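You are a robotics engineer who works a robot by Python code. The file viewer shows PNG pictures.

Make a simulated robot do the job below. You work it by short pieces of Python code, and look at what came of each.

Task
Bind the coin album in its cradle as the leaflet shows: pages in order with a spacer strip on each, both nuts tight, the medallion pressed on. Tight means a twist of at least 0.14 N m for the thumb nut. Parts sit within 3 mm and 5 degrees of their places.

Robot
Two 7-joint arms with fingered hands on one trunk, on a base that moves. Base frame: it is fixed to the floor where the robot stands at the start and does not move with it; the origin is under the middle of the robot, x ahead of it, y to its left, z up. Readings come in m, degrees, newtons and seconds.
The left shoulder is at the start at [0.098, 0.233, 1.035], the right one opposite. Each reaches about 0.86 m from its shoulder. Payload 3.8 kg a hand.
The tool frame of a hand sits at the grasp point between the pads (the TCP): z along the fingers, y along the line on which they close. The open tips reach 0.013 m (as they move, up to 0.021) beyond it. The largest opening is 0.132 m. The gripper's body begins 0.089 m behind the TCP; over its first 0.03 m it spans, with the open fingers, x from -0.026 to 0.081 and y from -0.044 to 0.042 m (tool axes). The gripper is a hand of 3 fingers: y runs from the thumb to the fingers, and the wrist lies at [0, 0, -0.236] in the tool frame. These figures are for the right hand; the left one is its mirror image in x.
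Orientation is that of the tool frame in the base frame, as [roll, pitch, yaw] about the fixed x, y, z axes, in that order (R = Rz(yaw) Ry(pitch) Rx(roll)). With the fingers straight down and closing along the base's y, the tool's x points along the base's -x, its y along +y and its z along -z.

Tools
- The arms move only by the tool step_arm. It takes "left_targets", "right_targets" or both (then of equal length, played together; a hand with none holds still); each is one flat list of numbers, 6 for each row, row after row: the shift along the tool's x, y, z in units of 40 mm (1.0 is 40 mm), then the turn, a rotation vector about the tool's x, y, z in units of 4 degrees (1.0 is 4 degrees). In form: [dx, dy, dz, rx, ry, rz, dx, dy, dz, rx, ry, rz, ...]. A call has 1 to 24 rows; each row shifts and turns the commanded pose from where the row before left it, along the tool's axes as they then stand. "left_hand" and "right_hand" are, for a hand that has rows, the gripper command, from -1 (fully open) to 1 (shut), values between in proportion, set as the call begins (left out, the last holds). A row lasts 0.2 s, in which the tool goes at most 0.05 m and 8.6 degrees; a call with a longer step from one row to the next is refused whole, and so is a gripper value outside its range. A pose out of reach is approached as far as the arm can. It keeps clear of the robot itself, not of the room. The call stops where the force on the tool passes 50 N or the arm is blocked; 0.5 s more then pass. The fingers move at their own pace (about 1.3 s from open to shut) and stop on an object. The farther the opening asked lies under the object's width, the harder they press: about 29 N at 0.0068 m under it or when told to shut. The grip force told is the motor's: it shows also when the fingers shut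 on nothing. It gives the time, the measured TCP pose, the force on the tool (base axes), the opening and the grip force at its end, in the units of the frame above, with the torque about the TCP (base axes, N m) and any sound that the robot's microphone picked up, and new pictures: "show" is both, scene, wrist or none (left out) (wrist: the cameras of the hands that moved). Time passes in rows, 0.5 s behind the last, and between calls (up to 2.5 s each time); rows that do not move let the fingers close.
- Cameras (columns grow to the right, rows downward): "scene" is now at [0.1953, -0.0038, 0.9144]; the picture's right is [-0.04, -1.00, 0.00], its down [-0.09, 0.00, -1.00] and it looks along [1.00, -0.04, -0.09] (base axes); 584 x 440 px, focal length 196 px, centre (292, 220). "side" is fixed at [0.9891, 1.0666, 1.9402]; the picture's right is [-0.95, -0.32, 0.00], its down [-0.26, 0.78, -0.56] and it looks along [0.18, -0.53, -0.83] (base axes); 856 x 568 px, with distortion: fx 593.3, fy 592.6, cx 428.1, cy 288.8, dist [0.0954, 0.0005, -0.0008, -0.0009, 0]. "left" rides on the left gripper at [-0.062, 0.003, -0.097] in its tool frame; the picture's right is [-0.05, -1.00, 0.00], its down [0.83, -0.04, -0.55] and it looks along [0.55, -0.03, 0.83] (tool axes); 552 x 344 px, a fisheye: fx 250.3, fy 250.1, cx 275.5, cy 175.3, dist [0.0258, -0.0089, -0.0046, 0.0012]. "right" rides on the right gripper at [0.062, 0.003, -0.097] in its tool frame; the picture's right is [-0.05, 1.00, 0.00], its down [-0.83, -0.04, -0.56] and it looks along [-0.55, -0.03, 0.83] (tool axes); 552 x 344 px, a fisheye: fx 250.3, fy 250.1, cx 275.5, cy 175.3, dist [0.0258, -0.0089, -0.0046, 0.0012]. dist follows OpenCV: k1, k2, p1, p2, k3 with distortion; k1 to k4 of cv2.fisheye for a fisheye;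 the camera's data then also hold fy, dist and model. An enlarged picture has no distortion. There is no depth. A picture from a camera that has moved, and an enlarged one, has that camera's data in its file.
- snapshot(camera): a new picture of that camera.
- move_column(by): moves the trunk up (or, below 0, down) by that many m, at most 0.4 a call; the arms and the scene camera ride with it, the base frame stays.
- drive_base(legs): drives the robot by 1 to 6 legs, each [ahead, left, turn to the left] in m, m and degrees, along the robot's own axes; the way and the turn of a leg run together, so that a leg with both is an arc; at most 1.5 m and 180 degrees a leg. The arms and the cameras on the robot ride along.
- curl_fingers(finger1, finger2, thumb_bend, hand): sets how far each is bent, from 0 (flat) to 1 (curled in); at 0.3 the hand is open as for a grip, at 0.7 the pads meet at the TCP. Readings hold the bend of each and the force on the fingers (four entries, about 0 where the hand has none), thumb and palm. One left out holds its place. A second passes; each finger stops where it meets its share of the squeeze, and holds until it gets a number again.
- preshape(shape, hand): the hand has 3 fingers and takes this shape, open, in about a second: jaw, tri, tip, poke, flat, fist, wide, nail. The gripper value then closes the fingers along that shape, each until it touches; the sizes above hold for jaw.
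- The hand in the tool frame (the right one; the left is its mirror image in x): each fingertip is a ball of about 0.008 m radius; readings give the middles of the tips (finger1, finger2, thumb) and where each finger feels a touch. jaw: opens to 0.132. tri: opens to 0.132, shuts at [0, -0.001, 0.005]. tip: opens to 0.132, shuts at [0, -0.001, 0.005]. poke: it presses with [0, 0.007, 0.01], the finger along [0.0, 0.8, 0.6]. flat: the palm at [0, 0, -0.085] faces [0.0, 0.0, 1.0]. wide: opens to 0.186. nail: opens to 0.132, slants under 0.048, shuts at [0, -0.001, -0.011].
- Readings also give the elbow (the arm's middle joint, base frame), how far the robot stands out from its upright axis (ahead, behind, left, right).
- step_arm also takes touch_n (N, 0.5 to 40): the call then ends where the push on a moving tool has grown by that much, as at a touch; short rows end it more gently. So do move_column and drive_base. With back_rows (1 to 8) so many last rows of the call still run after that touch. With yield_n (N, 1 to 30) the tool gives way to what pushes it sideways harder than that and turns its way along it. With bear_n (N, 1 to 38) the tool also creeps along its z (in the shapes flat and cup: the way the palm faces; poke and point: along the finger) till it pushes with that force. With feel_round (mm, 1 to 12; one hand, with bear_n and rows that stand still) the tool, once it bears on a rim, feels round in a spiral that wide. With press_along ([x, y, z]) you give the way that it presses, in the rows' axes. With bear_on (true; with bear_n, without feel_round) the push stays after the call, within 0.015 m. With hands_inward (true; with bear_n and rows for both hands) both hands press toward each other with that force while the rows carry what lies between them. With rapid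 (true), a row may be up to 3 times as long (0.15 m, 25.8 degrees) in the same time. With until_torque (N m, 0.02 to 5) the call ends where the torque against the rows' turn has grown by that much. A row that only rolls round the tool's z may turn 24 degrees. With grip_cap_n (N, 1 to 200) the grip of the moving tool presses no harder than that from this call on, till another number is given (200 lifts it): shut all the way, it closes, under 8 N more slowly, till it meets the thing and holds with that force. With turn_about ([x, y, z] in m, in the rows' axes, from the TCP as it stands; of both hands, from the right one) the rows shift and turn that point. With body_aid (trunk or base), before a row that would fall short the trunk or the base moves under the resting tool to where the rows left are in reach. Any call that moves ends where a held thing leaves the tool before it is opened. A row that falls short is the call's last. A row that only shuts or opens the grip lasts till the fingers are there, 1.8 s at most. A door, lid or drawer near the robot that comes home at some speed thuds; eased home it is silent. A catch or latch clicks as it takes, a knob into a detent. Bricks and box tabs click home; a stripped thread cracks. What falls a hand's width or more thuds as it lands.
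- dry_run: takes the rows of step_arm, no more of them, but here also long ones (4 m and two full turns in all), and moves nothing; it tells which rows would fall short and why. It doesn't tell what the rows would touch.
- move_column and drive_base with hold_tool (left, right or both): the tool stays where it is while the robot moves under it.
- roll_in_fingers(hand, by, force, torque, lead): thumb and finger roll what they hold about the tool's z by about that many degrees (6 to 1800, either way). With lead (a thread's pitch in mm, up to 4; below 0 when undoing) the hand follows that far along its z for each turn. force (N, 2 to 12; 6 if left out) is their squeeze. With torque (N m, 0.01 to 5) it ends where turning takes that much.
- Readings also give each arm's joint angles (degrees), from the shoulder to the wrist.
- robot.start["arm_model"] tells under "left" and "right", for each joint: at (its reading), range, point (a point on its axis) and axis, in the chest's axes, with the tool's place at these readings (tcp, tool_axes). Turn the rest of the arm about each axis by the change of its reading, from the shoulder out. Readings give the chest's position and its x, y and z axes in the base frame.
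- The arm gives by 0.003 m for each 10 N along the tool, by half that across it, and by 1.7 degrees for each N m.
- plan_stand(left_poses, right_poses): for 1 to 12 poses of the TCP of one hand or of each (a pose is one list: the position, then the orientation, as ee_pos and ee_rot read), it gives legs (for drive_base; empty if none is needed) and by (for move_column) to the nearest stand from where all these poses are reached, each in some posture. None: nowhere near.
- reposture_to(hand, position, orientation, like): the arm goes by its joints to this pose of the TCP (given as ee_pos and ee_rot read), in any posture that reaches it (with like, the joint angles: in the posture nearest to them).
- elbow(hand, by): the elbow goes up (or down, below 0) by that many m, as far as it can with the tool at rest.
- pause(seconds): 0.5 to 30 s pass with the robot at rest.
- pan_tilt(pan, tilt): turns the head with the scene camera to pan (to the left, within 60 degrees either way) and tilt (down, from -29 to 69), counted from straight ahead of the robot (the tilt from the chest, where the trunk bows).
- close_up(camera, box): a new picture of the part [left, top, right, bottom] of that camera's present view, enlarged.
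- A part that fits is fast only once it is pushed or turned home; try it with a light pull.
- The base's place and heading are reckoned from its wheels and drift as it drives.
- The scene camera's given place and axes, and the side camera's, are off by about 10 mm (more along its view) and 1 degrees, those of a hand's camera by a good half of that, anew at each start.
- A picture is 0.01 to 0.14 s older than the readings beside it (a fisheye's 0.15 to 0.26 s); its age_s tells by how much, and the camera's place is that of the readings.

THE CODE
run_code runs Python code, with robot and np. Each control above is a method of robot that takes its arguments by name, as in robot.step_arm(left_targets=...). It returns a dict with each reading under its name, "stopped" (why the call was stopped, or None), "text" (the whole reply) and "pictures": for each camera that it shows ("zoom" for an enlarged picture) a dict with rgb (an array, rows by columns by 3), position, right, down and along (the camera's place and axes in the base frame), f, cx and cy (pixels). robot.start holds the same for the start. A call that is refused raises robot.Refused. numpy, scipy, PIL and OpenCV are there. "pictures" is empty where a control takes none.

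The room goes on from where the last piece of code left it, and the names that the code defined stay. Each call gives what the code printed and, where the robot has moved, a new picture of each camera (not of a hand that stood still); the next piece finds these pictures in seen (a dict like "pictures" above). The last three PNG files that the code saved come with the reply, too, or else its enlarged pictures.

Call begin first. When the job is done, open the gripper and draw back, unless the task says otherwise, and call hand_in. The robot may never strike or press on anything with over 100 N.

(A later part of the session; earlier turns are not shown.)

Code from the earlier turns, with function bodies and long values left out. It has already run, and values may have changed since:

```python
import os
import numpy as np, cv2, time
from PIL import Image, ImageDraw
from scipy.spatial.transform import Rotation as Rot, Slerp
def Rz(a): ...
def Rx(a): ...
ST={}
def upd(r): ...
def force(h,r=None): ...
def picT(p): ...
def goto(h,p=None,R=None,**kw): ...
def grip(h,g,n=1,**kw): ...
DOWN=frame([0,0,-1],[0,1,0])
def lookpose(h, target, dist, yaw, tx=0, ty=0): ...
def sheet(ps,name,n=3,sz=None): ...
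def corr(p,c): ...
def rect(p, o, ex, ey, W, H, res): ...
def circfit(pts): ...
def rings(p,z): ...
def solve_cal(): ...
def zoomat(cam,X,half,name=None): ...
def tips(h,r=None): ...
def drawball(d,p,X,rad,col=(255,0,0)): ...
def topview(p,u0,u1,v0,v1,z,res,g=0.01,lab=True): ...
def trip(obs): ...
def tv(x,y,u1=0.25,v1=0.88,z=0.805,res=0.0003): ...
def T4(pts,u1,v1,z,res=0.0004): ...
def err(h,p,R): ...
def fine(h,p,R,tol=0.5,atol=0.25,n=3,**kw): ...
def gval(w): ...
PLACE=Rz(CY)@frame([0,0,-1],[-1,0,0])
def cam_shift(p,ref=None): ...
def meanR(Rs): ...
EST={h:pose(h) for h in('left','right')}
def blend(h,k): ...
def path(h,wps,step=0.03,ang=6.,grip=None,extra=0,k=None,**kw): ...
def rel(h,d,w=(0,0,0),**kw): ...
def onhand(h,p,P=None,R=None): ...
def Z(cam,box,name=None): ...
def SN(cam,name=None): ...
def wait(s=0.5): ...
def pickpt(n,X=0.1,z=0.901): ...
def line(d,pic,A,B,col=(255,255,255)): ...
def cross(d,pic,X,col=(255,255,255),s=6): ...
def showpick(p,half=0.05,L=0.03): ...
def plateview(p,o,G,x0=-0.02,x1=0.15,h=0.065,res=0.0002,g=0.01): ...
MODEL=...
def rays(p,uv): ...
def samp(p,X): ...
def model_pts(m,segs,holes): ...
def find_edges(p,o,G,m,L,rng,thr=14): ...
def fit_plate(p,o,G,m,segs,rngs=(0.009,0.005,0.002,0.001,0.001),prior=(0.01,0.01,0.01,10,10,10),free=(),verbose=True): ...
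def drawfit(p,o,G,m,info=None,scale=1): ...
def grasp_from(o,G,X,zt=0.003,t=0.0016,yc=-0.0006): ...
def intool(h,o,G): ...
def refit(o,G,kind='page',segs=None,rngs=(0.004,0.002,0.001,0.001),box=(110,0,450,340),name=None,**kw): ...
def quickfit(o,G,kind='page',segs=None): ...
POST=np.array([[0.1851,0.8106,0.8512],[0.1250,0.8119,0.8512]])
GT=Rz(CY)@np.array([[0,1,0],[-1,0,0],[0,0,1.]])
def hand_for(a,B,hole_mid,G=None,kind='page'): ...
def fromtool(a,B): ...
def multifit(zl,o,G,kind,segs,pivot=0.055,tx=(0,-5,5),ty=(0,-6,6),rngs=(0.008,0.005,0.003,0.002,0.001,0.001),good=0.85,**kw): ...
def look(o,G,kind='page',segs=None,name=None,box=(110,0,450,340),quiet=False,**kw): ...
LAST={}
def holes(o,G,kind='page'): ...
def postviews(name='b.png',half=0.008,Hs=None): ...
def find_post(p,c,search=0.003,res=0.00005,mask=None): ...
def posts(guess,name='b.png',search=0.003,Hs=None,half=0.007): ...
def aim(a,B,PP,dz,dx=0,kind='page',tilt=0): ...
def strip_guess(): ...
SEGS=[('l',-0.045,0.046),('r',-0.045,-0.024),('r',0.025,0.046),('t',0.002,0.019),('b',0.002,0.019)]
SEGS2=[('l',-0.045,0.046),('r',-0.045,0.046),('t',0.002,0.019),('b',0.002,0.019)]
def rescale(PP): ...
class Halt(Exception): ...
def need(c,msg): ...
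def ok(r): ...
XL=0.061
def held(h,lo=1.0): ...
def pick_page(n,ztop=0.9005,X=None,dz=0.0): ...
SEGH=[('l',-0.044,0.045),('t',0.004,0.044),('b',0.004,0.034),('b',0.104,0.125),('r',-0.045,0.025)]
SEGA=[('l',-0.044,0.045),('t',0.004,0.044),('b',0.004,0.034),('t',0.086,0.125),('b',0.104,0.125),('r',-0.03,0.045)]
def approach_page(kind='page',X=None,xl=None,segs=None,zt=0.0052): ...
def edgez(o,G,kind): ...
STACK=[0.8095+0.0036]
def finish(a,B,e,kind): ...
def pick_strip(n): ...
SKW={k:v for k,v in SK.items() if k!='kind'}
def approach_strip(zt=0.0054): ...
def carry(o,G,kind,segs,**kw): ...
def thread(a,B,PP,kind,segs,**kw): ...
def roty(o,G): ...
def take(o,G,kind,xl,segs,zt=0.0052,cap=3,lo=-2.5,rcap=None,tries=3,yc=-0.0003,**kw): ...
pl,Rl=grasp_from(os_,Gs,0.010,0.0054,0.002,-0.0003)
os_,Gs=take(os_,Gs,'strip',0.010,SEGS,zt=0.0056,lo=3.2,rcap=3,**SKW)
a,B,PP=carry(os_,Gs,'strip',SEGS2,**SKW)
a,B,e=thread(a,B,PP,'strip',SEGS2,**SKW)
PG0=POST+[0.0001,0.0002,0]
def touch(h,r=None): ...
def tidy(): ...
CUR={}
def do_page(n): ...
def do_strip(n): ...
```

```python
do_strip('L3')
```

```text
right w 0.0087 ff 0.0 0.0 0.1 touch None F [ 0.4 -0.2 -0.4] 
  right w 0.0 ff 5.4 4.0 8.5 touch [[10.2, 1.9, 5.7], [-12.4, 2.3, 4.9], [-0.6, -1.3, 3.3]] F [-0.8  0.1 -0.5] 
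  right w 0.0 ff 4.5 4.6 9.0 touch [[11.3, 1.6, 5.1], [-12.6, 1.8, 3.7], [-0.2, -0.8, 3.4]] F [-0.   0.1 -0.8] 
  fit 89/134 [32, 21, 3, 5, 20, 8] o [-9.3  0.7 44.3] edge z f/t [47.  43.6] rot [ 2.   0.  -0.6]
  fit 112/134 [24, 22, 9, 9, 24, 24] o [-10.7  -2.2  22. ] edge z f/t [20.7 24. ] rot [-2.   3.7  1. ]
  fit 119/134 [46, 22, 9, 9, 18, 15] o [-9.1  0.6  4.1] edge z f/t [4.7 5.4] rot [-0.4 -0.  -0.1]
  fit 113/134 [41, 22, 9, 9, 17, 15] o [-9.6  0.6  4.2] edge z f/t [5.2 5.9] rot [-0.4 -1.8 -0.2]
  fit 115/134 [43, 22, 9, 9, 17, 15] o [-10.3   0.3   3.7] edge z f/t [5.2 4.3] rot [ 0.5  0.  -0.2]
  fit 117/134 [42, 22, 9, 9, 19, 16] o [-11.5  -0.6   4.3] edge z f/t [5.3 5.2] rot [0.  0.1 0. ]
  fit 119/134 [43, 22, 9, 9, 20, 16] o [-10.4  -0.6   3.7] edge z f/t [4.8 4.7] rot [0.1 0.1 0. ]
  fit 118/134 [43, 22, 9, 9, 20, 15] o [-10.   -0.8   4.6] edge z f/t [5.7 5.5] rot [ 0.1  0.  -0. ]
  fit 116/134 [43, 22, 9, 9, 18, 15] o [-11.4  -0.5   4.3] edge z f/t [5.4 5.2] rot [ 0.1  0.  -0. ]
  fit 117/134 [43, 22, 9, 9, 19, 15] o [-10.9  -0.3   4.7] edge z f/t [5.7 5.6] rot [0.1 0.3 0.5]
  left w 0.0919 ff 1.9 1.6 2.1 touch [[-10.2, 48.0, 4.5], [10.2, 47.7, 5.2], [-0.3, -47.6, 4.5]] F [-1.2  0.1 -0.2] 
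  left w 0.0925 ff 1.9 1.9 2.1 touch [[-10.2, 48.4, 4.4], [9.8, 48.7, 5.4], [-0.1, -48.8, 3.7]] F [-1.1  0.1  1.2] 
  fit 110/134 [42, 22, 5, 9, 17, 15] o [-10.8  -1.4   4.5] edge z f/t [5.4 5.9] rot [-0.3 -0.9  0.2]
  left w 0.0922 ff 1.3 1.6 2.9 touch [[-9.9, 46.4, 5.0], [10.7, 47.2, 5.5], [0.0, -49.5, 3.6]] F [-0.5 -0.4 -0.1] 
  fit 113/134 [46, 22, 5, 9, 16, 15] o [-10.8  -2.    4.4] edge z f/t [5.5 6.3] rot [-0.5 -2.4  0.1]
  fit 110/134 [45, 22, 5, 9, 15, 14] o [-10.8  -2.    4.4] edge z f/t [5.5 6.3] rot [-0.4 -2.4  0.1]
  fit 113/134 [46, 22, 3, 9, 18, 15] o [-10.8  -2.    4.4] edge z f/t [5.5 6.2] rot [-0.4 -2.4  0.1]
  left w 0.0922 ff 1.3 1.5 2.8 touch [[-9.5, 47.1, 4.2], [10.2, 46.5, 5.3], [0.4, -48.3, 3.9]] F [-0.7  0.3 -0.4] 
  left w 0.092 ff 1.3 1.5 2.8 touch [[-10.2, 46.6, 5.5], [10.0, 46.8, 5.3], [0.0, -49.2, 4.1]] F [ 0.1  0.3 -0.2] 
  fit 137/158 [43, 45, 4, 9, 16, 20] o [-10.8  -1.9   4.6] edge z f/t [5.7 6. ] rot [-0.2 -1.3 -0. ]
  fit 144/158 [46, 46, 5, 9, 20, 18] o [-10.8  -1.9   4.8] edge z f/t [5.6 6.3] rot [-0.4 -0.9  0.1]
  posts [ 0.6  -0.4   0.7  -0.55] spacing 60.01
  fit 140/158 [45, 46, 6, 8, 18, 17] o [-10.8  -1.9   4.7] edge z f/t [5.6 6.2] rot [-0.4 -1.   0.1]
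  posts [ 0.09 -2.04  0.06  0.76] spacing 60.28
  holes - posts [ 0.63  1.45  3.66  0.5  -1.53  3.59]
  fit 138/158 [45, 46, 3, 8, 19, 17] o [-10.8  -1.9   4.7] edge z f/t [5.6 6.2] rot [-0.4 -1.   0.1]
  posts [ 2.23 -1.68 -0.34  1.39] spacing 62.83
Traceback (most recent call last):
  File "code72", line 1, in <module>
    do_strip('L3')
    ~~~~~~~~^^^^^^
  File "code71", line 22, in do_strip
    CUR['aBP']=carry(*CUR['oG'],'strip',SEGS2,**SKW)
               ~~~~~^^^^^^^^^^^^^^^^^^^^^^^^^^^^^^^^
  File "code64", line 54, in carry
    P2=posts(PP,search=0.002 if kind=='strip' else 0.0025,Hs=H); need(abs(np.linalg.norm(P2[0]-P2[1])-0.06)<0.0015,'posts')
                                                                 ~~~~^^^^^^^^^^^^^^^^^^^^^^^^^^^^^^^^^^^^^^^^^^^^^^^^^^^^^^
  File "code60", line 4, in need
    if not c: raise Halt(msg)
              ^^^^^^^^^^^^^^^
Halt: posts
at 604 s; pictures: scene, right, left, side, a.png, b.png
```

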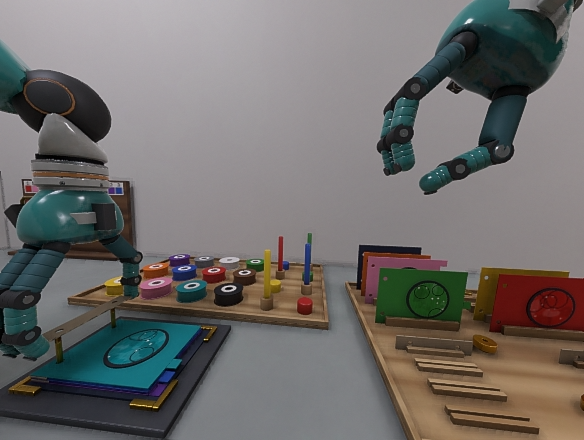

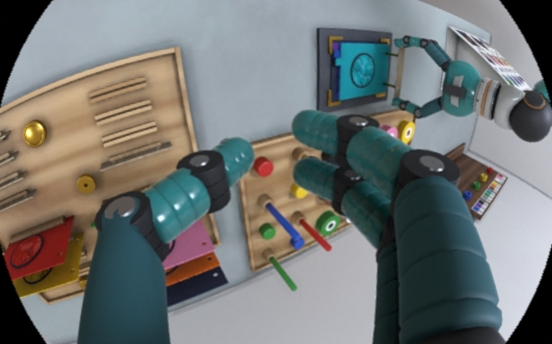

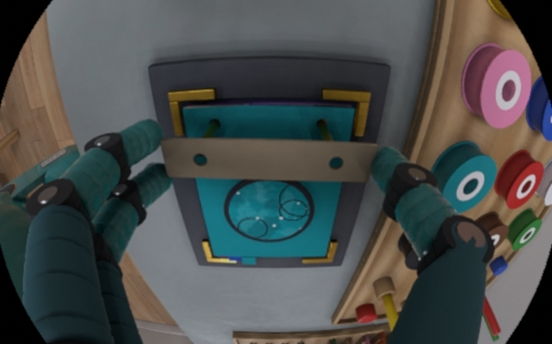

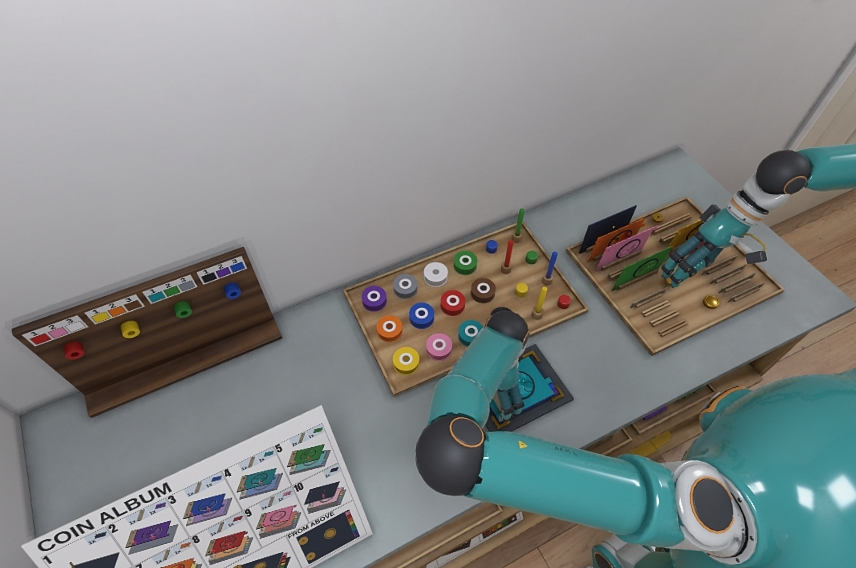

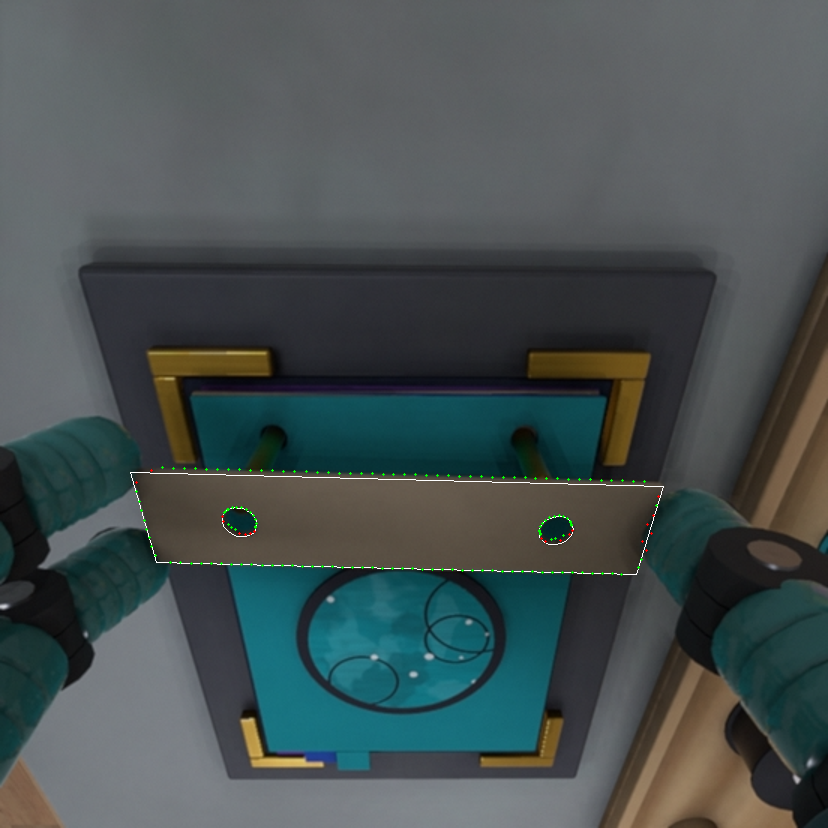

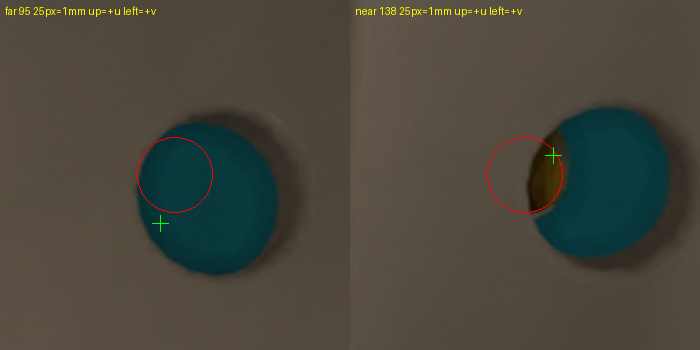

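```python
def sane(P2):
    d=P2[0]-P2[1]; d0=POST[0]-POST[1]
    return abs(np.linalg.norm(d)-0.06)<0.0015 and abs(d[1]-d0[1])<0.0008
def align(a,B,kind,segs,**kw):
    kw=dict(kw); kw.setdefault('good',0.8); dx=0.010 if kind=='strip' else 0
    ph,Rh=aim(a,B,PG0,0.012 if kind=='strip' else 0.009,dx,kind); ok(goto('left',ph,Rh,step=0.008,ang=2,k=0.3)); wait(0.5)
    o,G=look(*fromtool(a,B),kind,segs,name='a.png',**kw); need(LAST['n']>0.65,'fit'); a,B=intool('left',o,G)
    PP=PG0; t=MODEL[kind]['t']; meas=[]
    if kind=='strip':
        PP=posts(PG0); need(sane(PP),'posts'); PP=rescale(PP); meas.append(PP)
    dx=-0.002 if kind=='strip' else 0
    for i in range(3):
        ph,Rh=aim(a,B,PP,t+0.002,dx,kind)
        ok(path('left',[(ph+[0,0,0.005],Rh),(ph,Rh)],step=0.005,ang=2,k=0)); wait(0.5)
        o,G=look(*fromtool(a,B),kind,segs,name='a.png',**kw); need(LAST['n']>0.65,'fit'); a,B=intool('left',o,G); H=holes(o,G,kind)
        P2=posts(PP,search=0.002 if kind=='strip' else 0.0025,Hs=H); need(sane(P2),'posts')
        P2=rescale(P2); meas.append(P2); PP=np.mean(meas[-2:],0); e=(H-GT[:,0]*dx-P2)*1000; print('  holes - posts',np.round(e.ravel(),2))
        if np.abs(e[:,:2]).max()<0.7: break
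    need(np.abs(e[:,:2]).max()<1.2,'not over the posts')
    if kind=='strip': PP=0.35*PP+0.65*P2
    return a,B,PP
def carry(o,G,kind,segs,**kw):
    a,B=intool('left',o,G); dx=0.010 if kind=='strip' else 0; kw=dict(kw); kw.setdefault('good',0.8)
    ph,Rh=aim(a,B,PG0,0.012,dx,kind)
    mid=([0.145,0.68,0.96],Rx(-30)@PLACE) if kind=='strip' else ([0.15,0.66,0.99],Rz(45)@DOWN@Rx(-30))
    ok(path('left',[mid,(ph+[0,0,0.03],Rh)],step=0.015,ang=4)); touch('left'); need(held('left',1),'lost')
    o,G=look(*fromtool(a,B),kind,segs,name='a.png',**kw); need(LAST['n']>0.65,'fit'); a,B=intool('left',o,G); CUR['aB']=(a,B)
    return align(a,B,kind,segs,**kw)
def thread(a,B,PP,kind,segs,**kw):
    H=holes(*fromtool(a,B),kind); e=(PP-H).mean(0); g=1.0 if kind=='strip' else 0.8
    r=path('left',[(EST['left'][0]+[e[0]*g,e[1]*g,-0.0003],None),(EST['left'][0]+[e[0]*g,e[1]*g,e[2]-0.005],None)],step=0.0012,k=0,touch_n=2); touch('left'); ok(r); wait(0.5)
    o,G=look(*fromtool(a,B),kind,segs,name='a.png',**{**kw,'good':0.72}); H=holes(o,G,kind)
    P2=posts(PP+[0,0,-0.0005],search=0.0025,Hs=H); e=(rescale(P2)-H)*1000; print('  posts - holes',np.round(e.ravel(),2))
    need(e[:,2].min()>0.8 and np.abs(e[:,:2]).max()<1.25,'not threaded')
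    return (*intool('left',o,G),e/1000)
a,B=np.array([-0.0108,-0.0019,0.0047]),Rot.from_rotvec(np.radians([-0.4,-1,0.1])).as_matrix()@np.diag([1.,-1,-1])
r=rel('left',[0,0,0.008],k=0)
CUR['aBP']=align(a,B,'strip',SEGS2,**SKW); Image.open('b.png').save('e.png')
CUR['aBe']=thread(*CUR['aBP'],'strip',SEGS2,**SKW); finish(*CUR['aBe'],'strip'); tidy()
```

```text
fit 143/158 [45, 45, 6, 7, 20, 20] o [-10.8  -1.9   4.8] edge z f/t [5.6 6.3] rot [-0.4 -0.9  0.1]
  posts [-0.45  0.2  -0.6   0.05] spacing 60.26
  fit 140/158 [45, 46, 5, 8, 17, 19] o [-10.8  -1.9   4.7] edge z f/t [5.5 6.2] rot [-0.4 -0.9  0.1]
  posts [-0.17  0.51  0.29  0.65] spacing 59.66
  holes - posts [-0.53  0.27  4.58 -0.54 -0.02  4.61]
  left w 0.092 ff 1.4 1.6 2.7 touch [[-9.5, 46.6, 5.1], [9.9, 47.5, 4.8], [-0.5, -49.4, 4.4]] F [0.2 0.1 0.6] 
  fit 129/158 [46, 46, 6, 8, 8, 15] o [-10.6  -1.9   5. ] edge z f/t [5.7 6.6] rot [-0.5 -0.8  0.2]
  posts [-0.7   0.66 -0.89  0.76] spacing 60.30
  posts - holes [-0.69  0.82  5.23 -0.68  0.97  5.1 ]
  down -0.021167328918405892
  left w 0.0865 ff 0.1 0.5 2.2 touch [None, [11.4, 47.0, 12.4], [0.4, -47.1, 1.5]] F [2.3 0.5 0.7] stopped in row 8 (left hand): the force on the tool changed by as much as was asked; the commanded pose now lies on the row's line, as far along as the tool got
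at 621 s; pictures: scene, left, side, e.png, d.png
```

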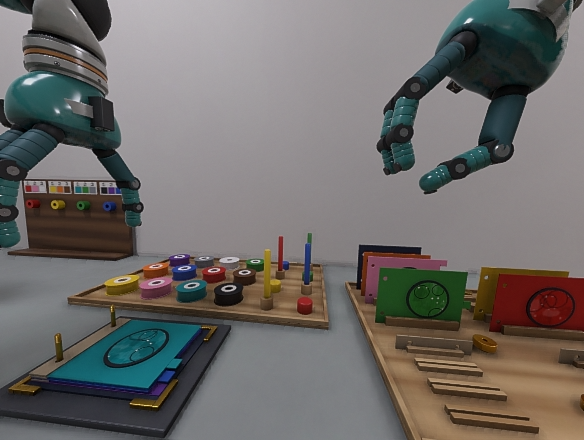

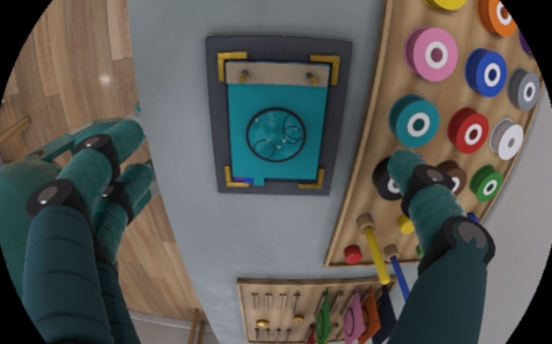

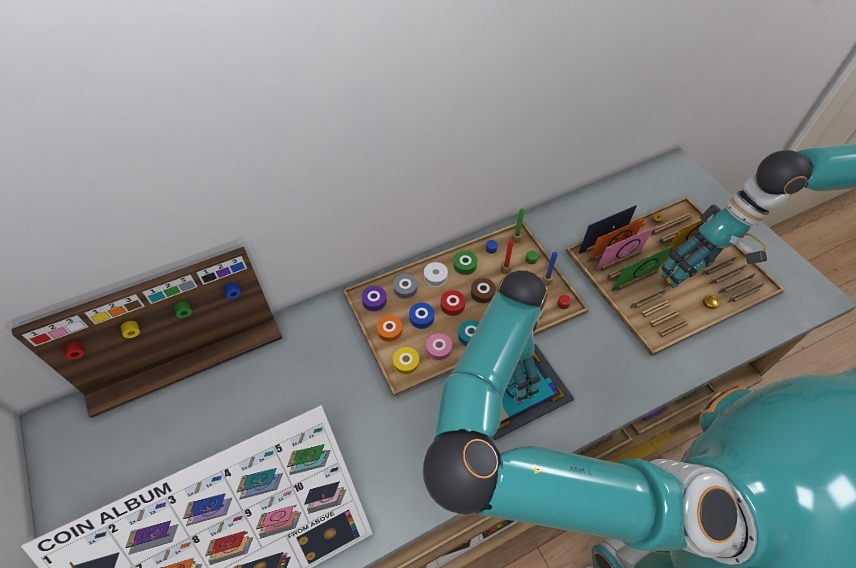

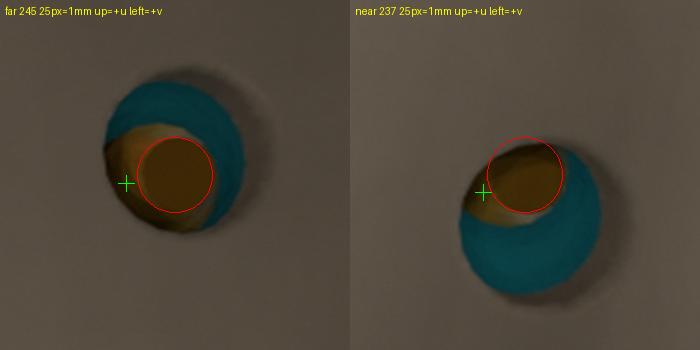

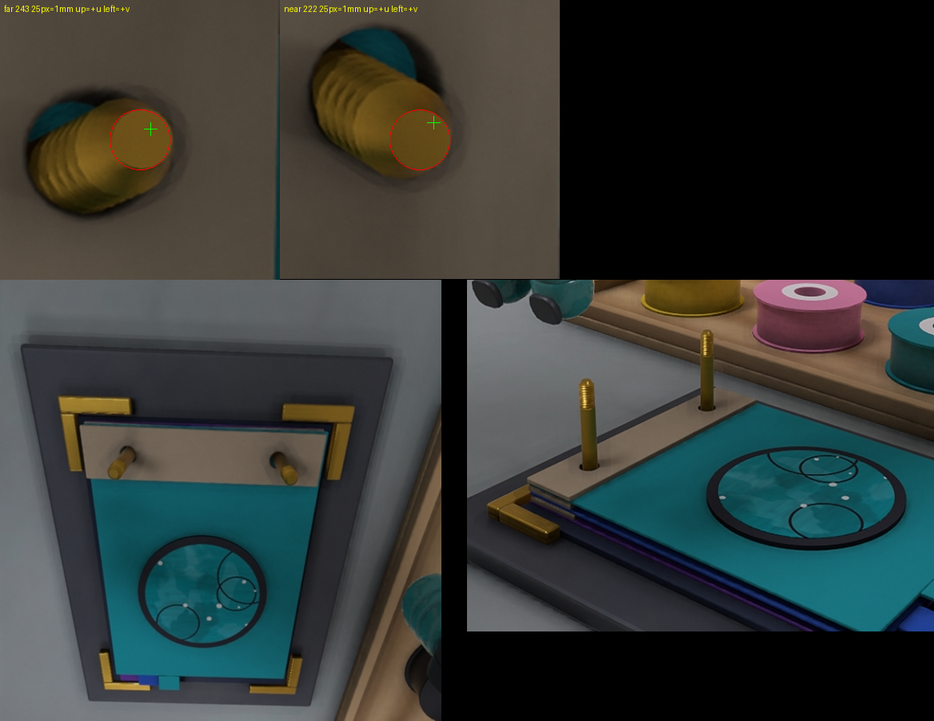

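```python
def finish(a,B,e,kind):
    t=MODEL[kind]['t']; H=holes(*fromtool(a,B),kind).mean(0); e=e.mean(0)
    P,R=EST['left']; tipz=(np.array(ST['r']['left_fingertips'])@R.T+P)[:,2].min()
    floor=0.812 if kind=='strip' else 0.8095
    dz=max(STACK[0]+0.006+t/2-H[2],floor+0.0108-tipz); print('  down %.4f'%dz); dz=min(dz,-0.0005)
    r=path('left',[(P+[e[0]*0.8,e[1]*0.8,max(dz,-0.001)],None),(P+[e[0]*0.8,e[1]*0.8,dz],None)],step=0.003,k=0,touch_n=2); touch('left')
    grip('left',gval(MODEL[kind]['H']+0.017),2); need(not held('left',0.5),'still touching')
    ok(rel('left',[0,0,0.035],step=0.01)); ok(goto('left',[0.155,0.79,0.90],PLACE)); wait(0.5)
    STACK[0]+=t
    z1=Z('left',[170,10,390,230]); upd(robot.pan_tilt(pan=35,tilt=20)); z2=zoomat('scene',[0.15,0.785,0.825],0.06); sheet([z1,z2],'c.png',2); upd(robot.pan_tilt(pan=5,tilt=5))
    ok(goto('left',[0.15,0.80,0.97],PLACE,step=0.02))
os.remove('e.png')
do_page('green')
```

```text
right w 0.0075 ff 0.0 0.0 0.0 touch None F [ 0.3 -1.1  0.9] 
  right w 0.0 ff 6.2 6.5 12.6 touch [[10.7, 1.0, 3.6], [-11.8, 0.6, 5.0], [0.9, -0.1, 3.9]] F [ 0.3 -0.7 -0.4] 
  right w 0.0 ff 6.0 6.7 12.7 touch [[11.6, 1.0, 4.4], [-10.1, 1.1, 4.3], [-0.1, -0.3, 3.9]] F [ 0.5 -0.1  0.2] 
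  fit 224/226 [45, 33, 37, 61, 24, 24] o [-60.8  -0.1  66.4] edge z f/t [66.9 66.1] rot [ 0.5  0.7 -1.2]
  fit 158/174 [45, 24, 19, 26, 24, 20] o [-60.9  -0.7  24.6] edge z f/t [25.1 25.1] rot [0.  0.3 0.1]
  fit 163/174 [44, 25, 20, 26, 24, 24] o [-61.1  -0.1   5.2] edge z f/t [5.7 6.3] rot [-0.4 -0.   0.1]
  fit 158/174 [45, 21, 20, 26, 23, 23] o [-60.7  -0.4   3.4] edge z f/t [4.2 4.1] rot [0.1 0.1 0.3]
  fit 160/174 [45, 25, 20, 26, 23, 21] o [-62.   -0.2   4.1] edge z f/t [5.1 5. ] rot [ 0.1 -0.1 -0.4]
  fit 158/174 [43, 25, 20, 25, 24, 21] o [-61.6  -0.3   4.4] edge z f/t [5.4 5.3] rot [ 0.1 -0.2 -0.5]
  left w 0.0933 ff 1.4 1.4 2.2 touch [[-12.4, 48.4, 5.9], [11.0, 47.7, 5.0], [-0.2, -48.0, 4.9]] F [ 0.6 -0.1 -0.7] 
  fit 159/174 [43, 26, 20, 26, 24, 20] o [-61.9  -1.3   6.4] edge z f/t [5.8 6.5] rot [-0.4  0.9  0.1]
  left w 0.0932 ff 1.3 1.2 2.3 touch [[-12.5, 47.9, 4.7], [10.9, 48.4, 5.0], [0.0, -48.1, 4.3]] F [-0.1  0.4 -0.4] 
  fit 161/174 [44, 27, 19, 26, 24, 21] o [-61.8  -1.3   4.9] edge z f/t [5.5 6.3] rot [-0.5 -0.2  0. ]
  fit 157/174 [44, 23, 19, 26, 24, 21] o [-61.8  -1.4   5. ] edge z f/t [5.3 6.4] rot [-0.7 -0.1  0. ]
  fit 161/174 [44, 26, 20, 26, 24, 21] o [-61.8  -1.3   5. ] edge z f/t [5.5 6.4] rot [-0.5 -0.2  0. ]
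  left w 0.0929 ff 1.3 1.3 2.3 touch [[-12.7, 47.7, 4.9], [10.4, 47.5, 4.9], [-0.2, -48.5, 5.1]] F [-1.2  0.1 -0.2] 
  left w 0.0927 ff 1.2 1.1 2.3 touch [[-11.8, 48.3, 5.8], [10.9, 47.6, 5.4], [0.6, -47.3, 6.4]] F [0.6 0.6 0.4] 
  fit 174/197 [45, 31, 40, 26, 18, 14] o [-61.8  -1.8   4.8] edge z f/t [5.3 7.8] rot [-1.5 -0.9  0. ]
  fit 188/197 [45, 33, 40, 26, 20, 24] o [-61.9  -1.8   4.8] edge z f/t [5.3 7.8] rot [-1.5 -0.9  0. ]
  fit 175/197 [37, 32, 40, 26, 21, 19] o [-61.9  -1.8   4.8] edge z f/t [5.2 7.8] rot [-1.5 -0.8  0. ]
  posts [ 0.05 -0.2   0.8  -0.1 ] spacing 59.37
  holes - posts [-0.33  0.51  4.62 -0.33  0.38  4.64]
  left w 0.0927 ff 1.2 1.1 2.2 touch [[-12.4, 48.4, 5.0], [11.7, 47.4, 5.4], [-0.1, -48.2, 6.0]] F [ 0.3 -0.1  0.6] 
  fit 167/197 [45, 32, 37, 26, 14, 13] o [-61.9  -1.8   4.6] edge z f/t [5.1 7.7] rot [-1.6 -0.9 -0. ]
  posts [-0.08 -0.03 -0.81  0.19] spacing 60.85
  posts - holes [-0.83  0.2   5.55 -0.82  0.42  5.52]
  down -0.0183
  left w 0.0927 ff 1.2 1.1 2.2 touch [[-11.3, 48.7, 4.7], [10.7, 46.9, 5.5], [0.1, -48.8, 5.3]] F [ 0.1 -0.1  0.4]
at 681 s; pictures: scene, right, left, side, d.png
```

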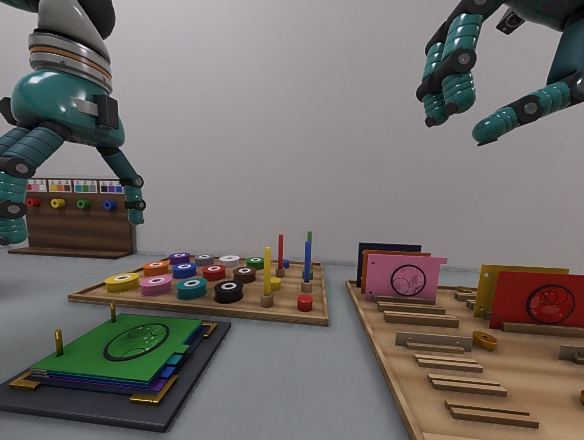

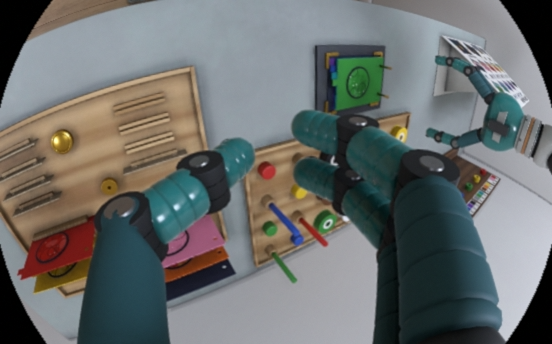

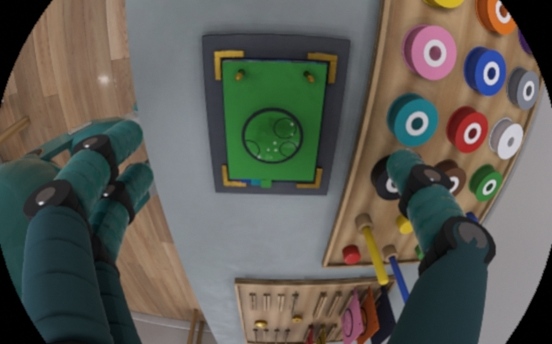

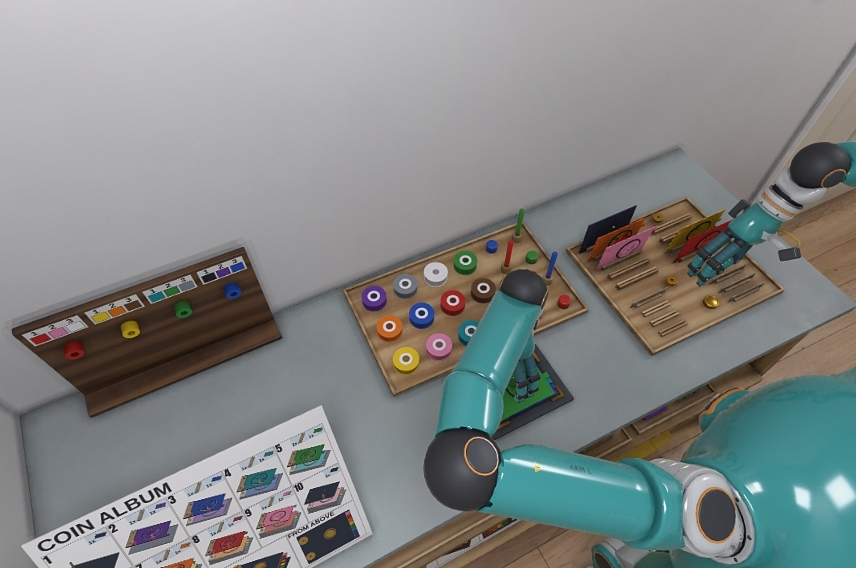

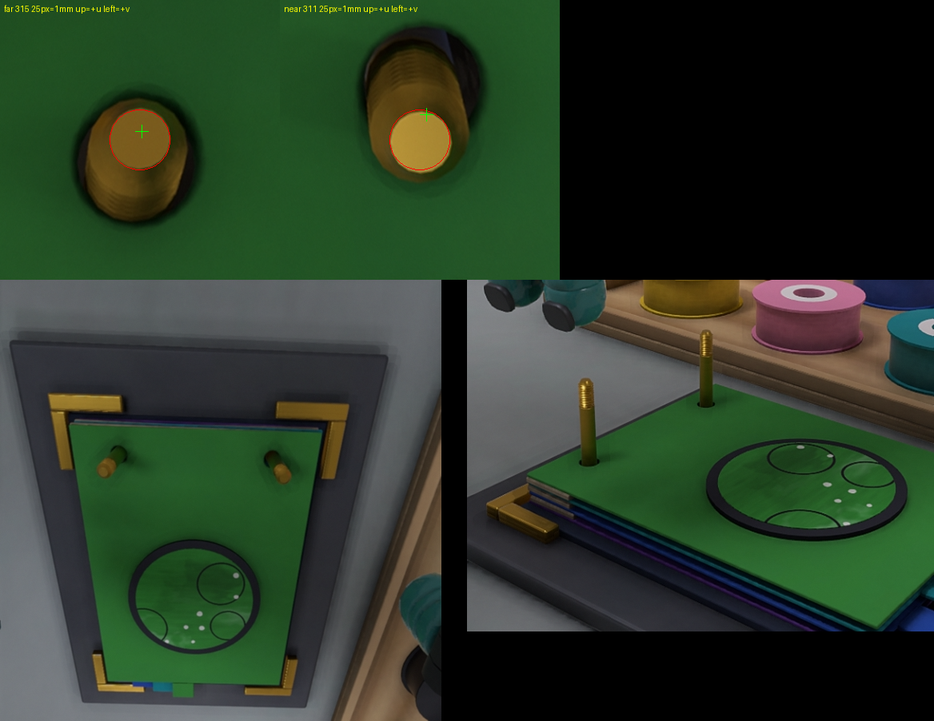

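```python
TH=0.0014
def grasp_from(o,G,X,zt=0.003,t=0.0016,yc=-0.0006):
    R=np.stack([G[:,0],-G[:,1],-G[:,2]],1)@Rx(-np.degrees(TH/0.096)); c=o+G@[X,0,-t/2]
    return c-R@[0,yc,zt-TH/2],R
def take(o,G,kind,xl,segs,zt=0.0052,cap=3,lo=-2.5,rcap=None,tries=3,yc=-0.0005,**kw):
    m=MODEL[kind]; kw=dict(kw); kw.setdefault('good',0.8); tolx=0.0006 if kind=='strip' else 0.0012; want=np.array([zt,zt-TH])*1000
    for attempt in range(tries):
        if rcap: grip('right',1,2,grip_cap_n=rcap)
        for i in range(10):
            wait(0.5); o,G=look(o,G,kind,segs,name='a.png',quiet=True,**kw); need(LAST['n']>0.65,'fit')
            pl,Rl=grasp_from(o,G,xl,zt,m['t'],yc); e=EST['left'][1].T@(EST['left'][0]-pl); ez=edgez(o,G,kind)
            if abs(e[0])<tolx and abs(e[1])<0.0011 and np.abs(ez-want).max()<0.75 and abs(roty(o,G))<2.5: break
            if i<9: ok(goto('left',EST['left'][0]+(0.5 if np.linalg.norm(e)<0.003 else 0.8)*(pl-EST['left'][0]),Rl,k=0))
        print('  aligned after',i,np.round(e*1000,1),np.round(ez,1))
        need(np.abs(ez-want).max()<1.3 and abs(e[0])<tolx+0.0005,'not aligned')
        grip('left',gval(m['H']+0.0038),1); r=grip('left',1,1,grip_cap_n=cap)
        if kind=='strip': r=wait(1)
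        touch('left'); o,G=look(o,G,kind,segs,name='a.png',**kw); ez=edgez(o,G,kind); ff=r['left_finger forces']
        good=ff[4]>0.8 and ff[0]+ff[1]>0.8 and ez.max()<7 and ez.min()>lo
        if good:
            grip('right',gval(0.007),1); wait(1.5); touch('left'); o,G=look(o,G,kind,segs,name='a.png',**kw); ez=edgez(o,G,kind)
            good=held('left',1.2) and ez.max()<6.9 and ez.min()>lo-0.5 and abs(roty(o,G))<6
        if good: break
        print('  take back'); grip('right',1,2,grip_cap_n=8 if kind=='strip' else 14); need(held('right',3),'take-back failed'); grip('left',gval(m['H']+0.010),2)
        o,G=fromtool(np.array([-xl,0,zt-0.001]),np.diag([1.,-1,-1]))
    need(good,'left grip doubtful')
    grip('right',gval(0.016),1)
    ok(rel('right',-0.03*EST['right'][1][:,2],step=0.008)); ok(rel('right',[0,-0.09,0.0]))
    o,G=look(o,G,kind,segs,name='a.png',**kw); need(held('left',1.2) and LAST['n']>0.65,'slipped')
    return o,G
def do_strip(n):
    pick_strip(n); CUR['oG']=approach_strip()
    CUR['oG']=take(*CUR['oG'],'strip',0.0107,SEGS,zt=0.0055,lo=2.8,rcap=3,**SKW)
    CUR['aBP']=carry(*CUR['oG'],'strip',SEGS2,**SKW)
    CUR['aBe']=thread(*CUR['aBP'],'strip',SEGS2,**SKW); finish(*CUR['aBe'],'strip'); tidy()
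do_strip('L4')
```

```text
right w 0.008 ff 0.0 0.0 0.1 touch None F [0.1 0.1 0. ] 
  right w 0.0001 ff 4.7 8.1 8.5 touch [[11.2, 2.6, 6.2], [-11.8, 4.4, 9.4], [-0.2, -0.3, 4.6]] F [-2.8 -0.8  2.6] 
  right w 0.0001 ff 5.1 4.7 9.7 touch [[11.1, 1.1, 4.2], [-12.2, 0.4, 5.3], [0.1, -1.6, 5.2]] F [-0.4 -0.8 -0.1] 
  fit 95/134 [18, 22, 9, 9, 20, 17] o [-7.1  0.7 45.3] edge z f/t [47.1 44.4] rot [ 1.7  4.3 -2.5]
  fit 122/134 [42, 22, 9, 9, 21, 19] o [-10.5  -1.1  19. ] edge z f/t [20.  19.9] rot [0.  0.4 0.4]
  fit 115/134 [41, 22, 9, 9, 18, 16] o [-10.2  -1.6   4.4] edge z f/t [5.  6.1] rot [-0.6 -0.6  0.8]
  aligned after 1 [ 0.2 -0.4  0. ] [5.  4.5]
  left w 0.092 ff 1.9 1.9 2.4 touch [[-11.1, 47.9, 5.1], [8.3, 48.0, 4.7], [0.2, -47.7, 3.7]] F [-1.3 -0.2  0.6] 
  fit 108/134 [38, 22, 5, 8, 19, 16] o [-11.1  -1.6   3.8] edge z f/t [4.6 4.6] rot [-0.   0.9  2.1]
  left w 0.0897 ff 2.6 0.3 2.9 touch [[-10.8, 48.2, 4.8], [8.1, 46.7, 3.3], [0.2, -47.9, 3.9]] F [-0.4 -0.5 -0.7] 
  fit 97/134 [41, 21, 5, 3, 24, 3] o [-10.1  -2.    6.2] edge z f/t [6.9 5.9] rot [0.5 4.7 2.2]
  take back
  aligned after 2 [0.3 0.4 0.3] [5.4 3.6]
  left w 0.0919 ff 1.6 1.9 2.4 touch [[-10.1, 47.8, 5.2], [10.1, 47.7, 4.8], [-0.5, -47.8, 3.1]] F [-1.3 -0.4 -1. ] 
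  fit 114/134 [46, 22, 6, 9, 17, 14] o [-10.9  -1.6   3.2] edge z f/t [5.3 3.5] rot [ 1.1 -1.1  0.5]
  left w 0.0914 ff 1.2 1.6 2.8 touch [[-10.0, 47.5, 5.2], [10.0, 46.1, 4.8], [0.8, -49.3, 2.5]] F [0.5 0.2 0.7] 
  fit 113/134 [46, 22, 6, 9, 15, 15] o [-10.9  -2.    2.7] edge z f/t [5.1 3.2] rot [ 1.1 -2.4  0.5]
  fit 114/134 [46, 22, 5, 9, 16, 16] o [-10.9  -2.    2.7] edge z f/t [5.1 3.2] rot [ 1.2 -2.4  0.5]
  left w 0.0913 ff 1.2 1.6 2.7 touch [[-10.9, 46.9, 4.6], [9.3, 46.9, 5.1], [0.0, -48.7, 3.3]] F [-0.1  0.1 -0.5] 
  fit 137/158 [46, 45, 4, 8, 18, 16] o [-10.9  -2.    3.1] edge z f/t [5.2 3.4] rot [ 1.1 -1.4  0.6]
  fit 143/158 [46, 45, 6, 8, 20, 18] o [-11.   -2.    2.9] edge z f/t [5.2 3.2] rot [ 1.2 -1.3  0.5]
  posts [ 0.   -0.35  0.05 -0.1 ] spacing 60.07
  fit 142/158 [46, 46, 5, 9, 19, 17] o [-11.   -2.    2.9] edge z f/t [5.2 3.1] rot [ 1.2 -1.3  0.5]
  posts [-0.38 -0.44  0.14 -0.6 ] spacing 59.59
  holes - posts [0.19 0.59 4.68 0.2  0.96 4.66]
  fit 140/158 [46, 46, 6, 8, 19, 15] o [-11.   -2.    2.9] edge z f/t [5.2 3.2] rot [ 1.2 -1.3  0.5]
  posts [-0.17 -0.48 -0.21 -0.72] spacing 60.14
  holes - posts [ 0.11 -0.27  3.73  0.11  0.06  3.77]
  left w 0.0913 ff 1.2 1.6 2.8 touch [[-11.5, 46.6, 5.8], [8.9, 46.9, 4.5], [0.0, -49.2, 2.4]] F [-0.8  0.6 -0.3] 
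  fit 132/158 [46, 46, 6, 8, 16, 10] o [-11.   -1.9   3. ] edge z f/t [5.4 3. ] rot [ 1.4 -1.3  0.4]
  posts [0.52 0.58 0.63 0.19] spacing 60.00
  posts - holes [0.89 1.12 4.43 0.88 0.78 4.62]
  down -0.0172
  left w 0.0817 ff 0.4 0.2 1.1 touch [None, None, [-1.1, -47.4, -1.6]] F [ 2.8 -0.1  1.5] stopped in row 7 (left hand): the force on the tool changed by as much as was asked; the commanded pose now lies on the row's line, as far along as the tool got
at 750 s; pictures: scene, right, side, d.png
```

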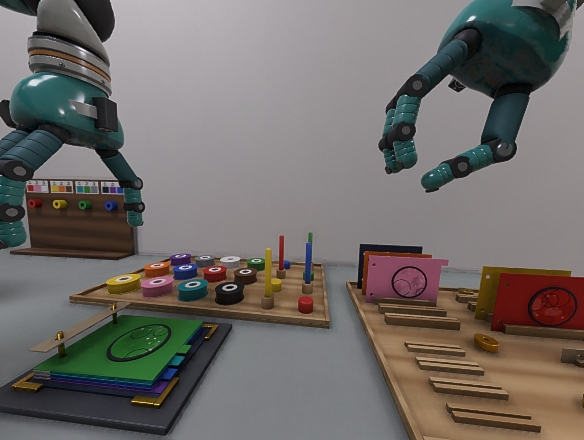

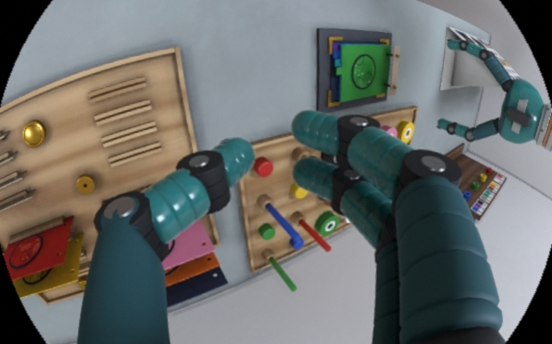

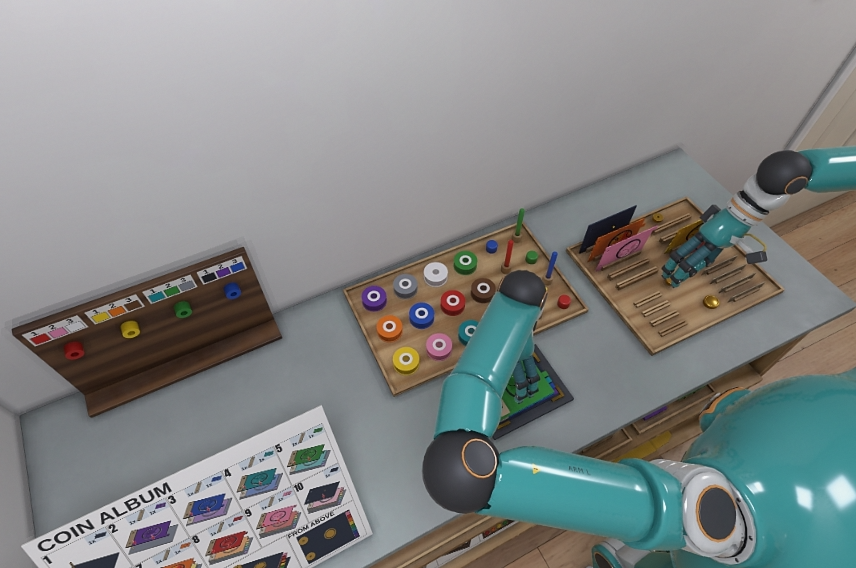

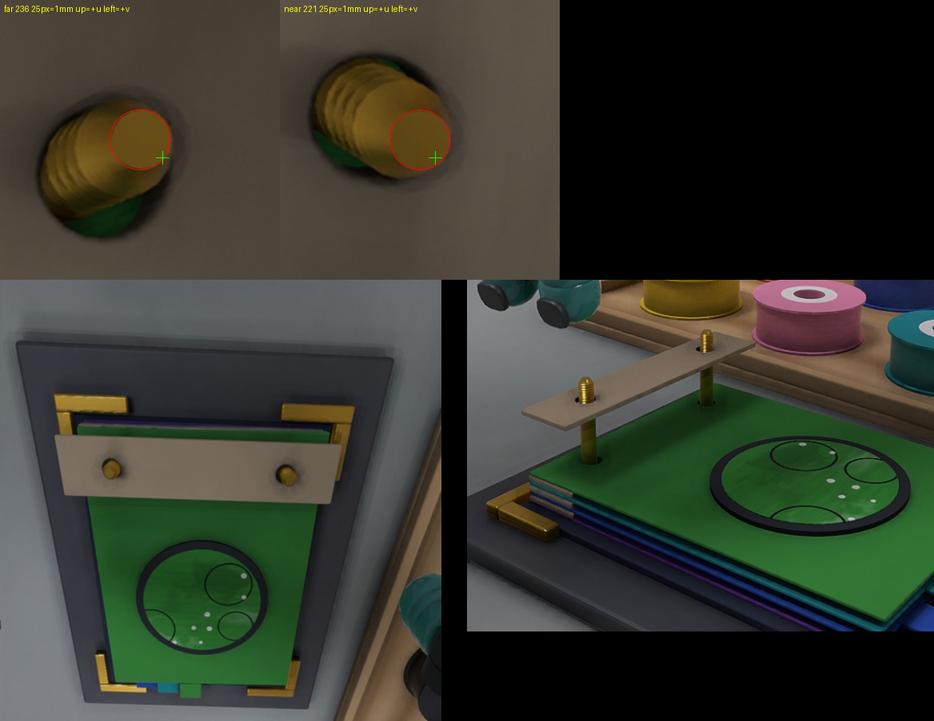

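```python
r=goto('left',[0.155,0.775,0.885],PLACE); r=wait(0.5)
ims=[zoomat('left',POST[j]-[0,0,0.007],0.012)['rgb'] for j in(1,0)]
r=upd(robot.pan_tilt(pan=45,tilt=20)); z=zoomat('scene',POST[1]+[0.01,0,-0.012],0.022); z2=zoomat('scene',POST[0]+[0.01,0,-0.012],0.022)
sheet(ims+[z,z2],'a.png',2)
o=POST.mean(0)-GT[:,0]*0.01-[0,0,0.007]
o,G=look(o,GT,'strip',SEGS2,name='b.png',**{**SKW,'box':(110,0,450,340)}); print((holes(o,G,'strip')-POST)*1000,G[:,2]); PP=posts(PG0,name=None); print((rescale(PP)-POST)*1000)
```

```text
fit 134/158 [45, 46, 6, 9, 16, 12] o [-46.2   0.7  41.2] edge z f/t [40.4 40.2] rot [0.1 2.4 0.1]
[[-0.0939 -0.0052 -7.1564]
 [ 0.0195 -0.0423 -7.2151]] [-0.0001  0.0408  0.9992]
  posts [ 0.75 -0.25  1.1   0.05] spacing 59.77
[[ 0.8472 -0.3302 -0.4642]
 [ 0.9687 -0.0241 -0.4642]]
at 753 s; pictures: scene, left, side, a.png, b.png
```

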